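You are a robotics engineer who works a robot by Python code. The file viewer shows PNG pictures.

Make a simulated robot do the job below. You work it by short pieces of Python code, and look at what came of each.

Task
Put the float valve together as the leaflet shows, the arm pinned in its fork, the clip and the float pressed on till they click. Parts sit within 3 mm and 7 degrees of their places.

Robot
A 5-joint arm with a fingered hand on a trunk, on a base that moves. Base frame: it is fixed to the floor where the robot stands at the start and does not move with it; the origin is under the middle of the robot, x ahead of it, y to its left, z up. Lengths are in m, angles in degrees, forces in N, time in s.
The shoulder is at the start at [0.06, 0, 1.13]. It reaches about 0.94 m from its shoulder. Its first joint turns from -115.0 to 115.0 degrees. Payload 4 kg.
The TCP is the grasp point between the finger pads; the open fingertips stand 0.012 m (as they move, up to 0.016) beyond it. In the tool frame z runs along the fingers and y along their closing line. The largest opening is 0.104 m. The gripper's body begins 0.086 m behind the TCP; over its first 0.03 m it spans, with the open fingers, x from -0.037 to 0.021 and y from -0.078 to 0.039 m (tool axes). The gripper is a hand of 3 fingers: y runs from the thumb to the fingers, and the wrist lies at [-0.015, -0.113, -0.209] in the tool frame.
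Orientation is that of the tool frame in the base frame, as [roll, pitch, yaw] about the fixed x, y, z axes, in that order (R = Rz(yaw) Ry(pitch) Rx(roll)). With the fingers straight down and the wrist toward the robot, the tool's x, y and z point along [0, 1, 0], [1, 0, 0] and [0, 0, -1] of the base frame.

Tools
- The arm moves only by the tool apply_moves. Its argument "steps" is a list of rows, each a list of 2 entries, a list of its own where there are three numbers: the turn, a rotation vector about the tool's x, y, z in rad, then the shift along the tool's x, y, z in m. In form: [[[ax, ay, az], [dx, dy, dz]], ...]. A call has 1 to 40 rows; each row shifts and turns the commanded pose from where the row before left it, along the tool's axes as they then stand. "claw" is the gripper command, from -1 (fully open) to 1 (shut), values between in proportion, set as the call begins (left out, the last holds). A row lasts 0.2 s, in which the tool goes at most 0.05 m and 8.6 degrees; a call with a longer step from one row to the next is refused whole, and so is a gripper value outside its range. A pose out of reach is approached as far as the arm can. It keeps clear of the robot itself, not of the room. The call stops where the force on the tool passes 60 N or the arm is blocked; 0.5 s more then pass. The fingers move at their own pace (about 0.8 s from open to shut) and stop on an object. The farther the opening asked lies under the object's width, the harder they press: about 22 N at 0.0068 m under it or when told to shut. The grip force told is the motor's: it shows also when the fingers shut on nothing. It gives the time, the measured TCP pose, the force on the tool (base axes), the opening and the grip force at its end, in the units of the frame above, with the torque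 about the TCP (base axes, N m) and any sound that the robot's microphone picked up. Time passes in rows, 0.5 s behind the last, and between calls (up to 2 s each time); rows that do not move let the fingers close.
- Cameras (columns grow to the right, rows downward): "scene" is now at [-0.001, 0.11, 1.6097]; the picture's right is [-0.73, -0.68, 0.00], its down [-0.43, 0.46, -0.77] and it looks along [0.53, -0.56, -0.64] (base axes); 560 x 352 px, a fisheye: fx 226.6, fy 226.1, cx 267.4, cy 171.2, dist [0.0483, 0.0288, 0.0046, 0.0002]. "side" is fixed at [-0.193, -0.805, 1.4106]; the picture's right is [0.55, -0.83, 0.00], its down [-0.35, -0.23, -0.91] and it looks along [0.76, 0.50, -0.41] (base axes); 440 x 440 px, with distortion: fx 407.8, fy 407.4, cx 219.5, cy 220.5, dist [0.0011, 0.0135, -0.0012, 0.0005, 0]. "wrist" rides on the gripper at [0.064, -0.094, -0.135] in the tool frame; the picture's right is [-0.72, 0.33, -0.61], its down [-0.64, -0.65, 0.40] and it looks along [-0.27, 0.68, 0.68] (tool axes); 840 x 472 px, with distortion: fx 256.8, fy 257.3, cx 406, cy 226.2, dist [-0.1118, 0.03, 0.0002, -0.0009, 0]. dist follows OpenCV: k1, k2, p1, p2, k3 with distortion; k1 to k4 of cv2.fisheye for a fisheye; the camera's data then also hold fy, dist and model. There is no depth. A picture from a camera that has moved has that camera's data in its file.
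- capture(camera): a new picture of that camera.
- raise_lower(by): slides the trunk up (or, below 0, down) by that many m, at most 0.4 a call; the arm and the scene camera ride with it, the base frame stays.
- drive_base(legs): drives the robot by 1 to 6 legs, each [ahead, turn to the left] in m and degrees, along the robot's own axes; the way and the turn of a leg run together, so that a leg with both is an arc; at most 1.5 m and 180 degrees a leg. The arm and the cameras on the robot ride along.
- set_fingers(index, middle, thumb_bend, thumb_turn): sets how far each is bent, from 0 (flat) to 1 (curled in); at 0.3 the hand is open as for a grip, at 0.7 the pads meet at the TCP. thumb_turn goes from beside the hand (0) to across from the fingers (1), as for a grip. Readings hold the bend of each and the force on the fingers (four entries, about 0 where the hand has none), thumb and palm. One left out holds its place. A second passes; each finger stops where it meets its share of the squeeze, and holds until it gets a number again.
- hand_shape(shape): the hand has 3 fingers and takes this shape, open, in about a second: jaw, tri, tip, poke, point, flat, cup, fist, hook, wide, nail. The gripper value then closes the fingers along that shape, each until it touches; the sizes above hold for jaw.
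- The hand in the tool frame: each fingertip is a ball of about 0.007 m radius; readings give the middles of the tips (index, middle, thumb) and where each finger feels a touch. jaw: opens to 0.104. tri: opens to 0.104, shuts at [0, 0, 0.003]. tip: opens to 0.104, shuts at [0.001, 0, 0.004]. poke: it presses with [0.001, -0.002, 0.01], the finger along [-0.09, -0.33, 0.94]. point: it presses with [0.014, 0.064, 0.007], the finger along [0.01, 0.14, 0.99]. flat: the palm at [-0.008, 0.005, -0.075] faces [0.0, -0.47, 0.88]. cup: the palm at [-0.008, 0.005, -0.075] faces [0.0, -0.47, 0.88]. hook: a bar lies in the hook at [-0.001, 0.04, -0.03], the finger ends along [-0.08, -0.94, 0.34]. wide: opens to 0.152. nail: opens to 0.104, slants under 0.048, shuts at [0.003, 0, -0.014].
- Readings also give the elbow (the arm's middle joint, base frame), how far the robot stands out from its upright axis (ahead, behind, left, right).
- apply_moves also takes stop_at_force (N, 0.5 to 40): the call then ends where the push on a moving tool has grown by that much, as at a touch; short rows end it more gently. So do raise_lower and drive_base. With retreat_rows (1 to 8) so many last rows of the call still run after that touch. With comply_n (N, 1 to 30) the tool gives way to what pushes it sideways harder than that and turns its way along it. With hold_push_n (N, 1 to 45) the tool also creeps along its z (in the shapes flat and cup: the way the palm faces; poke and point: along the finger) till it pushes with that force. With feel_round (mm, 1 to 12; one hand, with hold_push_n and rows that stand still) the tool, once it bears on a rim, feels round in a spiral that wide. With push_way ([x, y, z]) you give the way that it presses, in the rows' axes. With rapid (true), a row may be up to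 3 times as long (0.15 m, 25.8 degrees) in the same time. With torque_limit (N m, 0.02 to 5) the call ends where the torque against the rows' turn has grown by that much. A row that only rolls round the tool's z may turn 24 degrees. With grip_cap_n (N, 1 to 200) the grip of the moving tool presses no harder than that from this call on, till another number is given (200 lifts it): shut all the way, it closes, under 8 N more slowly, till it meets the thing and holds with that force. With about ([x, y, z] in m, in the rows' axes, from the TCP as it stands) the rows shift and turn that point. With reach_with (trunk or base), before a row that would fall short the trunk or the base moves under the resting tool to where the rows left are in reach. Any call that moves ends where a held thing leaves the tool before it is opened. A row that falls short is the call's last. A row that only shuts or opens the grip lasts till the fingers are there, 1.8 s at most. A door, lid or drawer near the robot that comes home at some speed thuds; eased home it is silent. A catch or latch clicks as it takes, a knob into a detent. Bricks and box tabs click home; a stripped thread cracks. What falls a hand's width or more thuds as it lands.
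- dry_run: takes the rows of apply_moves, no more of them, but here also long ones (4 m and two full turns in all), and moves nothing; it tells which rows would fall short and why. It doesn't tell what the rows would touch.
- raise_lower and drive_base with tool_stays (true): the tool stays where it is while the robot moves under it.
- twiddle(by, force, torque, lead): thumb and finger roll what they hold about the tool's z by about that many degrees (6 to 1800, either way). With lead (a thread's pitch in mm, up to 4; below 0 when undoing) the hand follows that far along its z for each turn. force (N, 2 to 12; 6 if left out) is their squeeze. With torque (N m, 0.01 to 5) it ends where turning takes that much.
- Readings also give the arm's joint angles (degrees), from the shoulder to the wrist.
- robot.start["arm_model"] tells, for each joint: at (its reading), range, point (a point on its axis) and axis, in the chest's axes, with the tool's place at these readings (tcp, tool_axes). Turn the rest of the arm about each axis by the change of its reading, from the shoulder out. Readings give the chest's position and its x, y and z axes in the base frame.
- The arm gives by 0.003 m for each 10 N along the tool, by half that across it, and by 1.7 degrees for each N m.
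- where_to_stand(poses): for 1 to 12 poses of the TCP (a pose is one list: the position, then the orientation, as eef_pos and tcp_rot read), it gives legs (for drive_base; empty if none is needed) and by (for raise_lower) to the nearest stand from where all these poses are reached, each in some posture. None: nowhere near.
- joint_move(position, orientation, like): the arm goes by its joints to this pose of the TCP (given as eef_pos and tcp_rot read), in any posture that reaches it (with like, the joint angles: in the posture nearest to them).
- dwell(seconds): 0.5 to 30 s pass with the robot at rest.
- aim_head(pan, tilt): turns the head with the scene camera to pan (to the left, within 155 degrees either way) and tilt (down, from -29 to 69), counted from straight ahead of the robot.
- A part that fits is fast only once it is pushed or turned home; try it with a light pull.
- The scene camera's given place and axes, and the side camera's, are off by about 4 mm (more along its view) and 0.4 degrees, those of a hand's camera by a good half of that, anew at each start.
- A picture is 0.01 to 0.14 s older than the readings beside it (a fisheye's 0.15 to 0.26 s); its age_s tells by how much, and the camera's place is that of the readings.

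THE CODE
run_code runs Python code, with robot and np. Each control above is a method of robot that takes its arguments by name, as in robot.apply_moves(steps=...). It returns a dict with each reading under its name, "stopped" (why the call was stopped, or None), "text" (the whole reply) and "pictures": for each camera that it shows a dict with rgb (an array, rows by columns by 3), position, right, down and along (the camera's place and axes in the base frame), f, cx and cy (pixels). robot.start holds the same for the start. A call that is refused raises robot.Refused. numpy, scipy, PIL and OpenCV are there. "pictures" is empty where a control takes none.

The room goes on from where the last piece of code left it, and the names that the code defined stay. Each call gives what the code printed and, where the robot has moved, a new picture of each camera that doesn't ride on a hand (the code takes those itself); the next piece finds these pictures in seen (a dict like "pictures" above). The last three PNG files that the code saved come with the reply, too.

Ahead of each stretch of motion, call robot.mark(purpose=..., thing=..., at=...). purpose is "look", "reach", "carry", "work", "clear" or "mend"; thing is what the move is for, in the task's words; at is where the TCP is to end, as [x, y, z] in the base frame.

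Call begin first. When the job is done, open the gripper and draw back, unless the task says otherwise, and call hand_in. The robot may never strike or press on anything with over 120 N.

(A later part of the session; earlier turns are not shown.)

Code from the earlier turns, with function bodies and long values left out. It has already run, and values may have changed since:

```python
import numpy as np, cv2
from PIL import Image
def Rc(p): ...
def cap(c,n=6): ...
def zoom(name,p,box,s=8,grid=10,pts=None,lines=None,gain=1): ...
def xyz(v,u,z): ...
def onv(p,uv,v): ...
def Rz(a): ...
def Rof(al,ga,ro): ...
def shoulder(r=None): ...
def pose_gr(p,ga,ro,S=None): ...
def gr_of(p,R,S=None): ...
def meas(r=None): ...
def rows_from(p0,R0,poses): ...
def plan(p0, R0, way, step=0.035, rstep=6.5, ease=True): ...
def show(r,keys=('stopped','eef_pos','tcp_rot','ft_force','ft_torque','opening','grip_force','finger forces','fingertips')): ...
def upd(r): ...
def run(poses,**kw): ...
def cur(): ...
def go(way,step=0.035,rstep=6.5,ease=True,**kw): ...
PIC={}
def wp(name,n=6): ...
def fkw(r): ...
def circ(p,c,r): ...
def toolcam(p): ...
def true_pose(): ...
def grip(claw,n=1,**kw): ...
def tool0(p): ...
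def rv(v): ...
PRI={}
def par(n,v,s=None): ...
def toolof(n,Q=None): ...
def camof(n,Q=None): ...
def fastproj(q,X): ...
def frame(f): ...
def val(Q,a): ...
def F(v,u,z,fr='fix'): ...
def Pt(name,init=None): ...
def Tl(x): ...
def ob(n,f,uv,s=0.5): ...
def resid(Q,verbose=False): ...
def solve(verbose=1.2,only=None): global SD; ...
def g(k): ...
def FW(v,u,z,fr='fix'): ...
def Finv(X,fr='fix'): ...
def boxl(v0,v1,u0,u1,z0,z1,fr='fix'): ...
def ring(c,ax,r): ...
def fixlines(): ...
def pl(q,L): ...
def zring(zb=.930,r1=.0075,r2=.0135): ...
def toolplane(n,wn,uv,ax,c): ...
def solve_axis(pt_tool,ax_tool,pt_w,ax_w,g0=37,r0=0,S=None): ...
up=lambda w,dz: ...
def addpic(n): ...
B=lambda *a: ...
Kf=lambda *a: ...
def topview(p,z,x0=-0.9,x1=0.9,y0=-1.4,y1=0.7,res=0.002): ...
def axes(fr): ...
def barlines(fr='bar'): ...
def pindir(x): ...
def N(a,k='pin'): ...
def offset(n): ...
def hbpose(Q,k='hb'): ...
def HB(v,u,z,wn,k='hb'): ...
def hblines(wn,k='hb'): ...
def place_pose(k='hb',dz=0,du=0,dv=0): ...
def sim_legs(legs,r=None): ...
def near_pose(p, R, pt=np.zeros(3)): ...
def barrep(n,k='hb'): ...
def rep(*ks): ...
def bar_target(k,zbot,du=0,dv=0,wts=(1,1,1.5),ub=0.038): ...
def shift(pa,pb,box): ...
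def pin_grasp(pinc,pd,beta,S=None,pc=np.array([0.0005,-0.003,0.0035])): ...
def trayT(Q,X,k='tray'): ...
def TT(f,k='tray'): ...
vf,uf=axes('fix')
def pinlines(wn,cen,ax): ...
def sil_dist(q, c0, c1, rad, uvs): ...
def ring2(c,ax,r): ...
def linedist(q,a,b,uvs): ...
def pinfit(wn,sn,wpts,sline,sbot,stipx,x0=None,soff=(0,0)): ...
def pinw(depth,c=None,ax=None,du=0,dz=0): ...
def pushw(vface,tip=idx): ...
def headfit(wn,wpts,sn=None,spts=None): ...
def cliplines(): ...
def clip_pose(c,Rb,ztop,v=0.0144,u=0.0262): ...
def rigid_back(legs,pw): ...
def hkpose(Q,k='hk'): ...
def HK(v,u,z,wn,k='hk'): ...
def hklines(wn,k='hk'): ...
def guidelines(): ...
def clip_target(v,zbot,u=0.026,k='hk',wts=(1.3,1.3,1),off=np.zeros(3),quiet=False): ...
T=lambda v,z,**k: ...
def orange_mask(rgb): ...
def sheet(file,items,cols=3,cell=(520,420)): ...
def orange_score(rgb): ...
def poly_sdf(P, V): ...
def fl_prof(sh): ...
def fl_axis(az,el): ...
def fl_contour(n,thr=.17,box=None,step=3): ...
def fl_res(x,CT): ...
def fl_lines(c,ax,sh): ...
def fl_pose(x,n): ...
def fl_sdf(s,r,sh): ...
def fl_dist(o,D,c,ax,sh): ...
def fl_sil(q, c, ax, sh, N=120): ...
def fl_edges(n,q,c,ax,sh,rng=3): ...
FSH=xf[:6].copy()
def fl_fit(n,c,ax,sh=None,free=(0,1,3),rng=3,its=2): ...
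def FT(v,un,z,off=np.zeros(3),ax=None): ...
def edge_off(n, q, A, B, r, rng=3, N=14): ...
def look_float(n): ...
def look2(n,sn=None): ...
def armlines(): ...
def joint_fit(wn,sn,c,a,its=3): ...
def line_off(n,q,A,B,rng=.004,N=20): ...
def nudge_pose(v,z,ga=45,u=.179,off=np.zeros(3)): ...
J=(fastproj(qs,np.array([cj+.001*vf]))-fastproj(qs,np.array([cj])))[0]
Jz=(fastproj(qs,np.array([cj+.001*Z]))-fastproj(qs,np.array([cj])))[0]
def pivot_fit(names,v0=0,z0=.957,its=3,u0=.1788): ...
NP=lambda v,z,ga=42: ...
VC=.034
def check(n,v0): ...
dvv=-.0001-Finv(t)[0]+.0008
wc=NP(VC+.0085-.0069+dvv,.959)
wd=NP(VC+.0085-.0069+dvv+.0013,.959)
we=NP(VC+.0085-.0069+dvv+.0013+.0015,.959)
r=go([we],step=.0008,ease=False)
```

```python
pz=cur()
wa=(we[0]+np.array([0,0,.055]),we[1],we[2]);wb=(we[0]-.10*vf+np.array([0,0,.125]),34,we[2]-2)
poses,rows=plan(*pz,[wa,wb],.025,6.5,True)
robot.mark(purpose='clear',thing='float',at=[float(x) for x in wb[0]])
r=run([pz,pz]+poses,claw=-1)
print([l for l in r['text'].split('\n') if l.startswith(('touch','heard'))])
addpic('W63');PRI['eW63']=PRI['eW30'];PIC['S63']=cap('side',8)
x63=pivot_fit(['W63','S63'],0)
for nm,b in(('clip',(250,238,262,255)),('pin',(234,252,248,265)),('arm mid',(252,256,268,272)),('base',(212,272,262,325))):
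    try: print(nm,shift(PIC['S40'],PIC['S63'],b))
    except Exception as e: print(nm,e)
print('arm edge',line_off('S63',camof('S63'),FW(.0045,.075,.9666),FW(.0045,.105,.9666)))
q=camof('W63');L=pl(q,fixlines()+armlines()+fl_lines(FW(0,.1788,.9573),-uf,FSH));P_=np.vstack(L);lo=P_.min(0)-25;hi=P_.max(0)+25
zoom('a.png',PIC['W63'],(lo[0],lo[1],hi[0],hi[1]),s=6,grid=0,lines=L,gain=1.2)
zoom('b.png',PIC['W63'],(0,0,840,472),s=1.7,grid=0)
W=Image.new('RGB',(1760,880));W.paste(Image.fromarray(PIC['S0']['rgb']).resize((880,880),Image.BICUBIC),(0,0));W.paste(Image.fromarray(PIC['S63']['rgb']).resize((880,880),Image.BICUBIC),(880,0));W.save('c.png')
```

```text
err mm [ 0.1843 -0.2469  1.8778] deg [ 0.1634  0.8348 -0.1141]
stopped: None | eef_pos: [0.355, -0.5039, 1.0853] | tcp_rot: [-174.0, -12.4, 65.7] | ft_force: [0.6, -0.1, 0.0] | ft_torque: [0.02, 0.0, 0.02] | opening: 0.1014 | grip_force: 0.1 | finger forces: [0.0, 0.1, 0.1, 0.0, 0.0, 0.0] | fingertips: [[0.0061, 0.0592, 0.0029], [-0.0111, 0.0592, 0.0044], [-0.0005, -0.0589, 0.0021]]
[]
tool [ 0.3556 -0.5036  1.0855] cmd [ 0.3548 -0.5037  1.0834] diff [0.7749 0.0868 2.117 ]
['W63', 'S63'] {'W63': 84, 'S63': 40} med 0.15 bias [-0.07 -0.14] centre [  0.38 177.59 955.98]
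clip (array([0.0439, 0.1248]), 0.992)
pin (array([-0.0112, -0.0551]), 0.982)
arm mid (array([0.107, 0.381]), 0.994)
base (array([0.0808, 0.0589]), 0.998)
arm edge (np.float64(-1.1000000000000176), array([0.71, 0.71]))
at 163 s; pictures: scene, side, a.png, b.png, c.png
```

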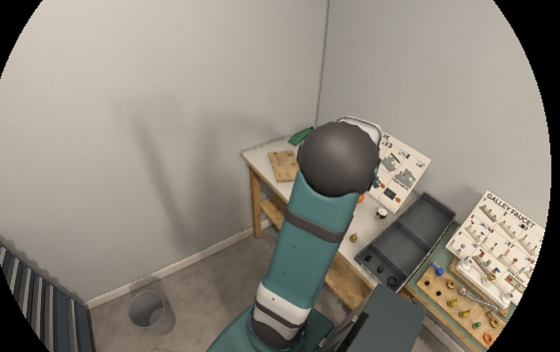

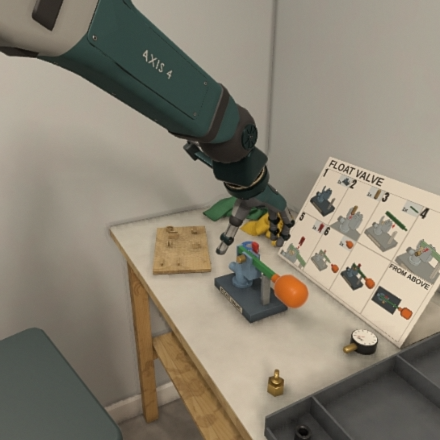

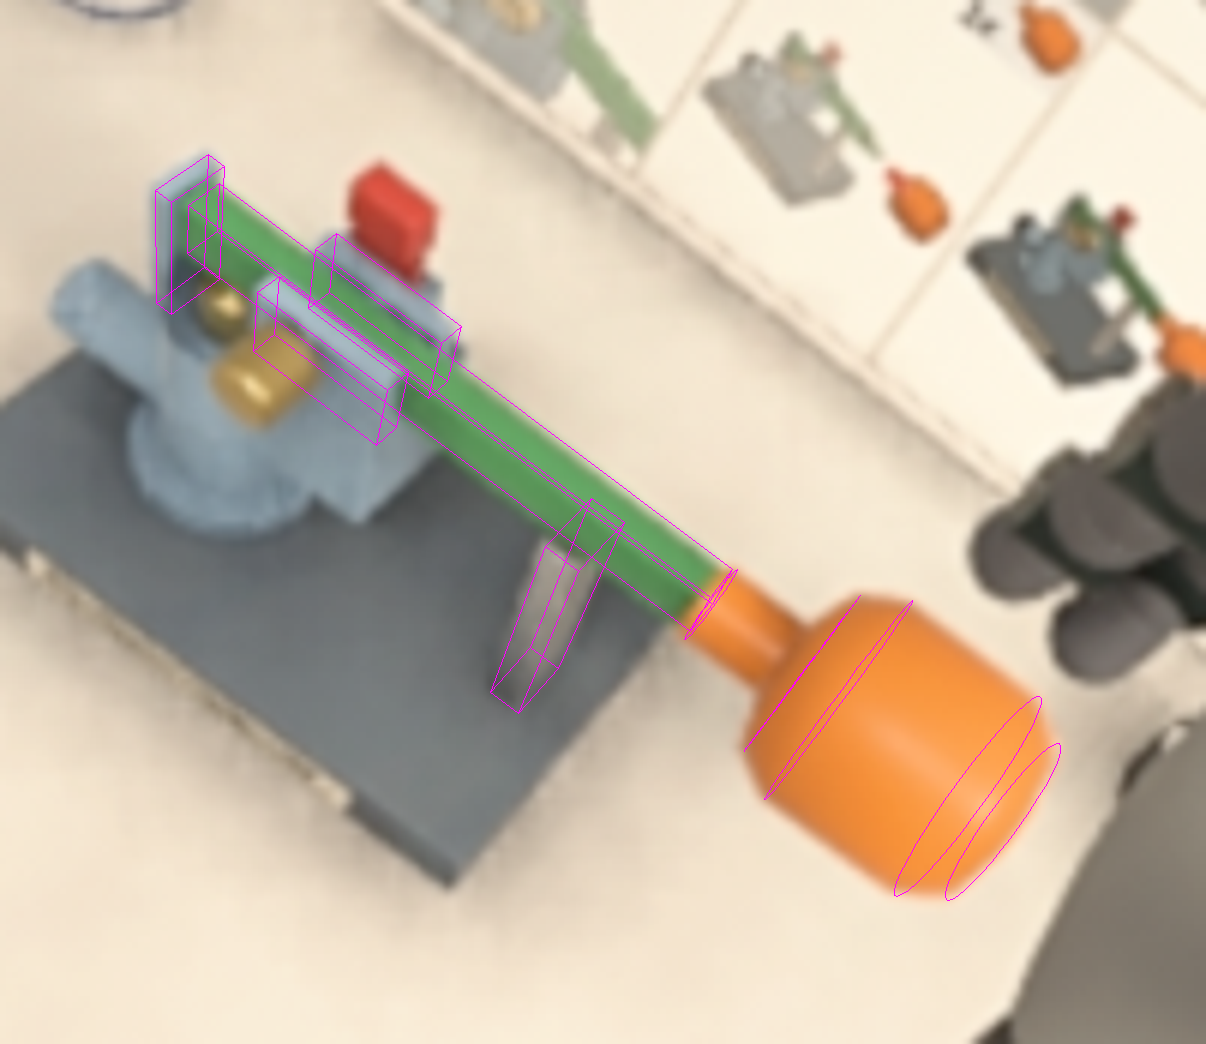

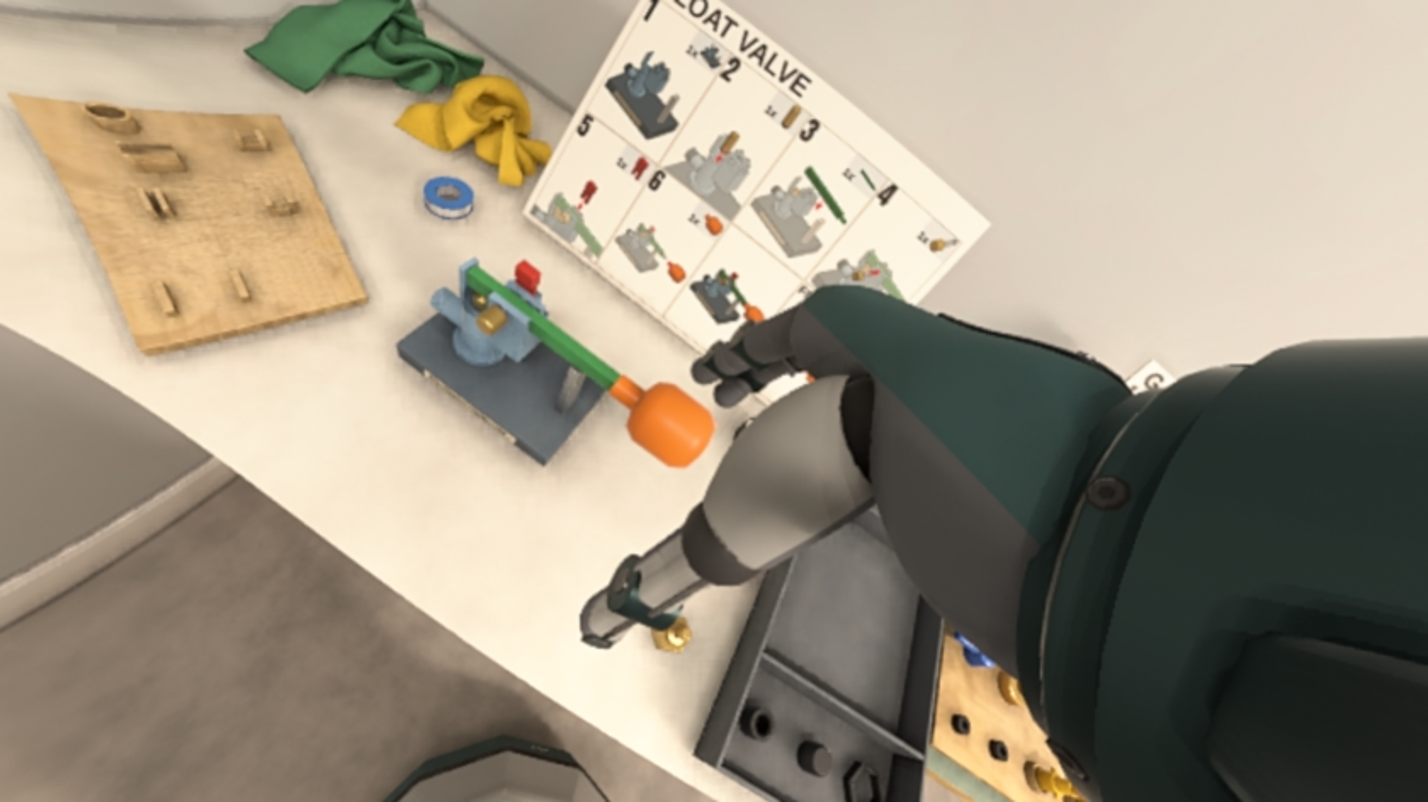

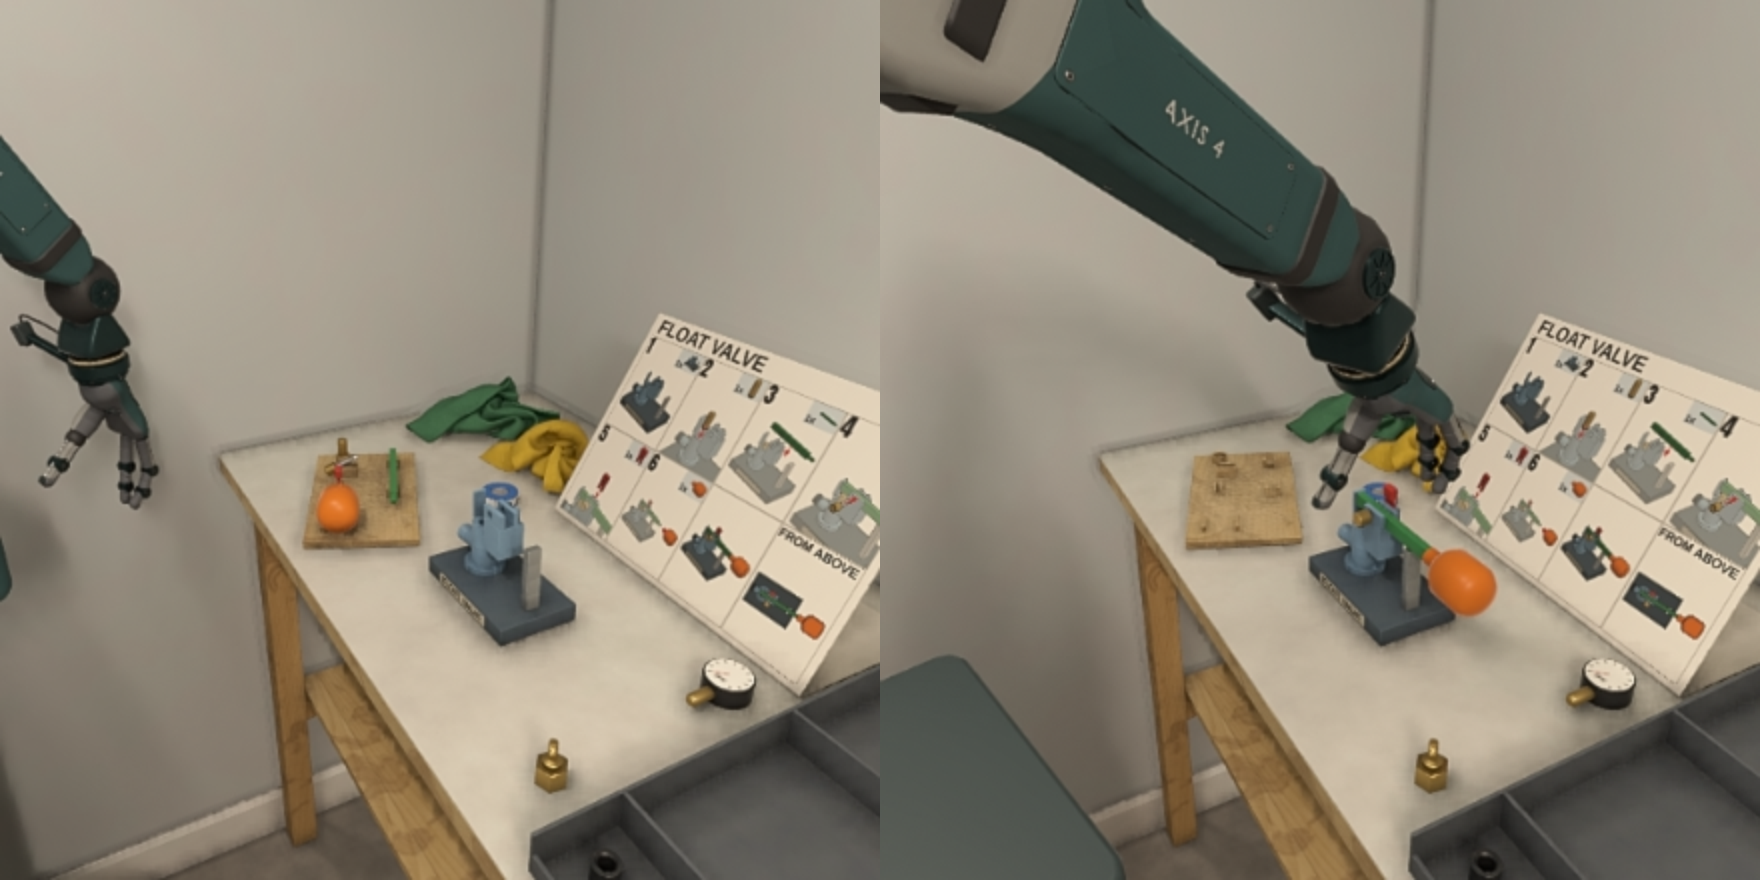

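Request:
hand_in()

```text
Handed in.
```

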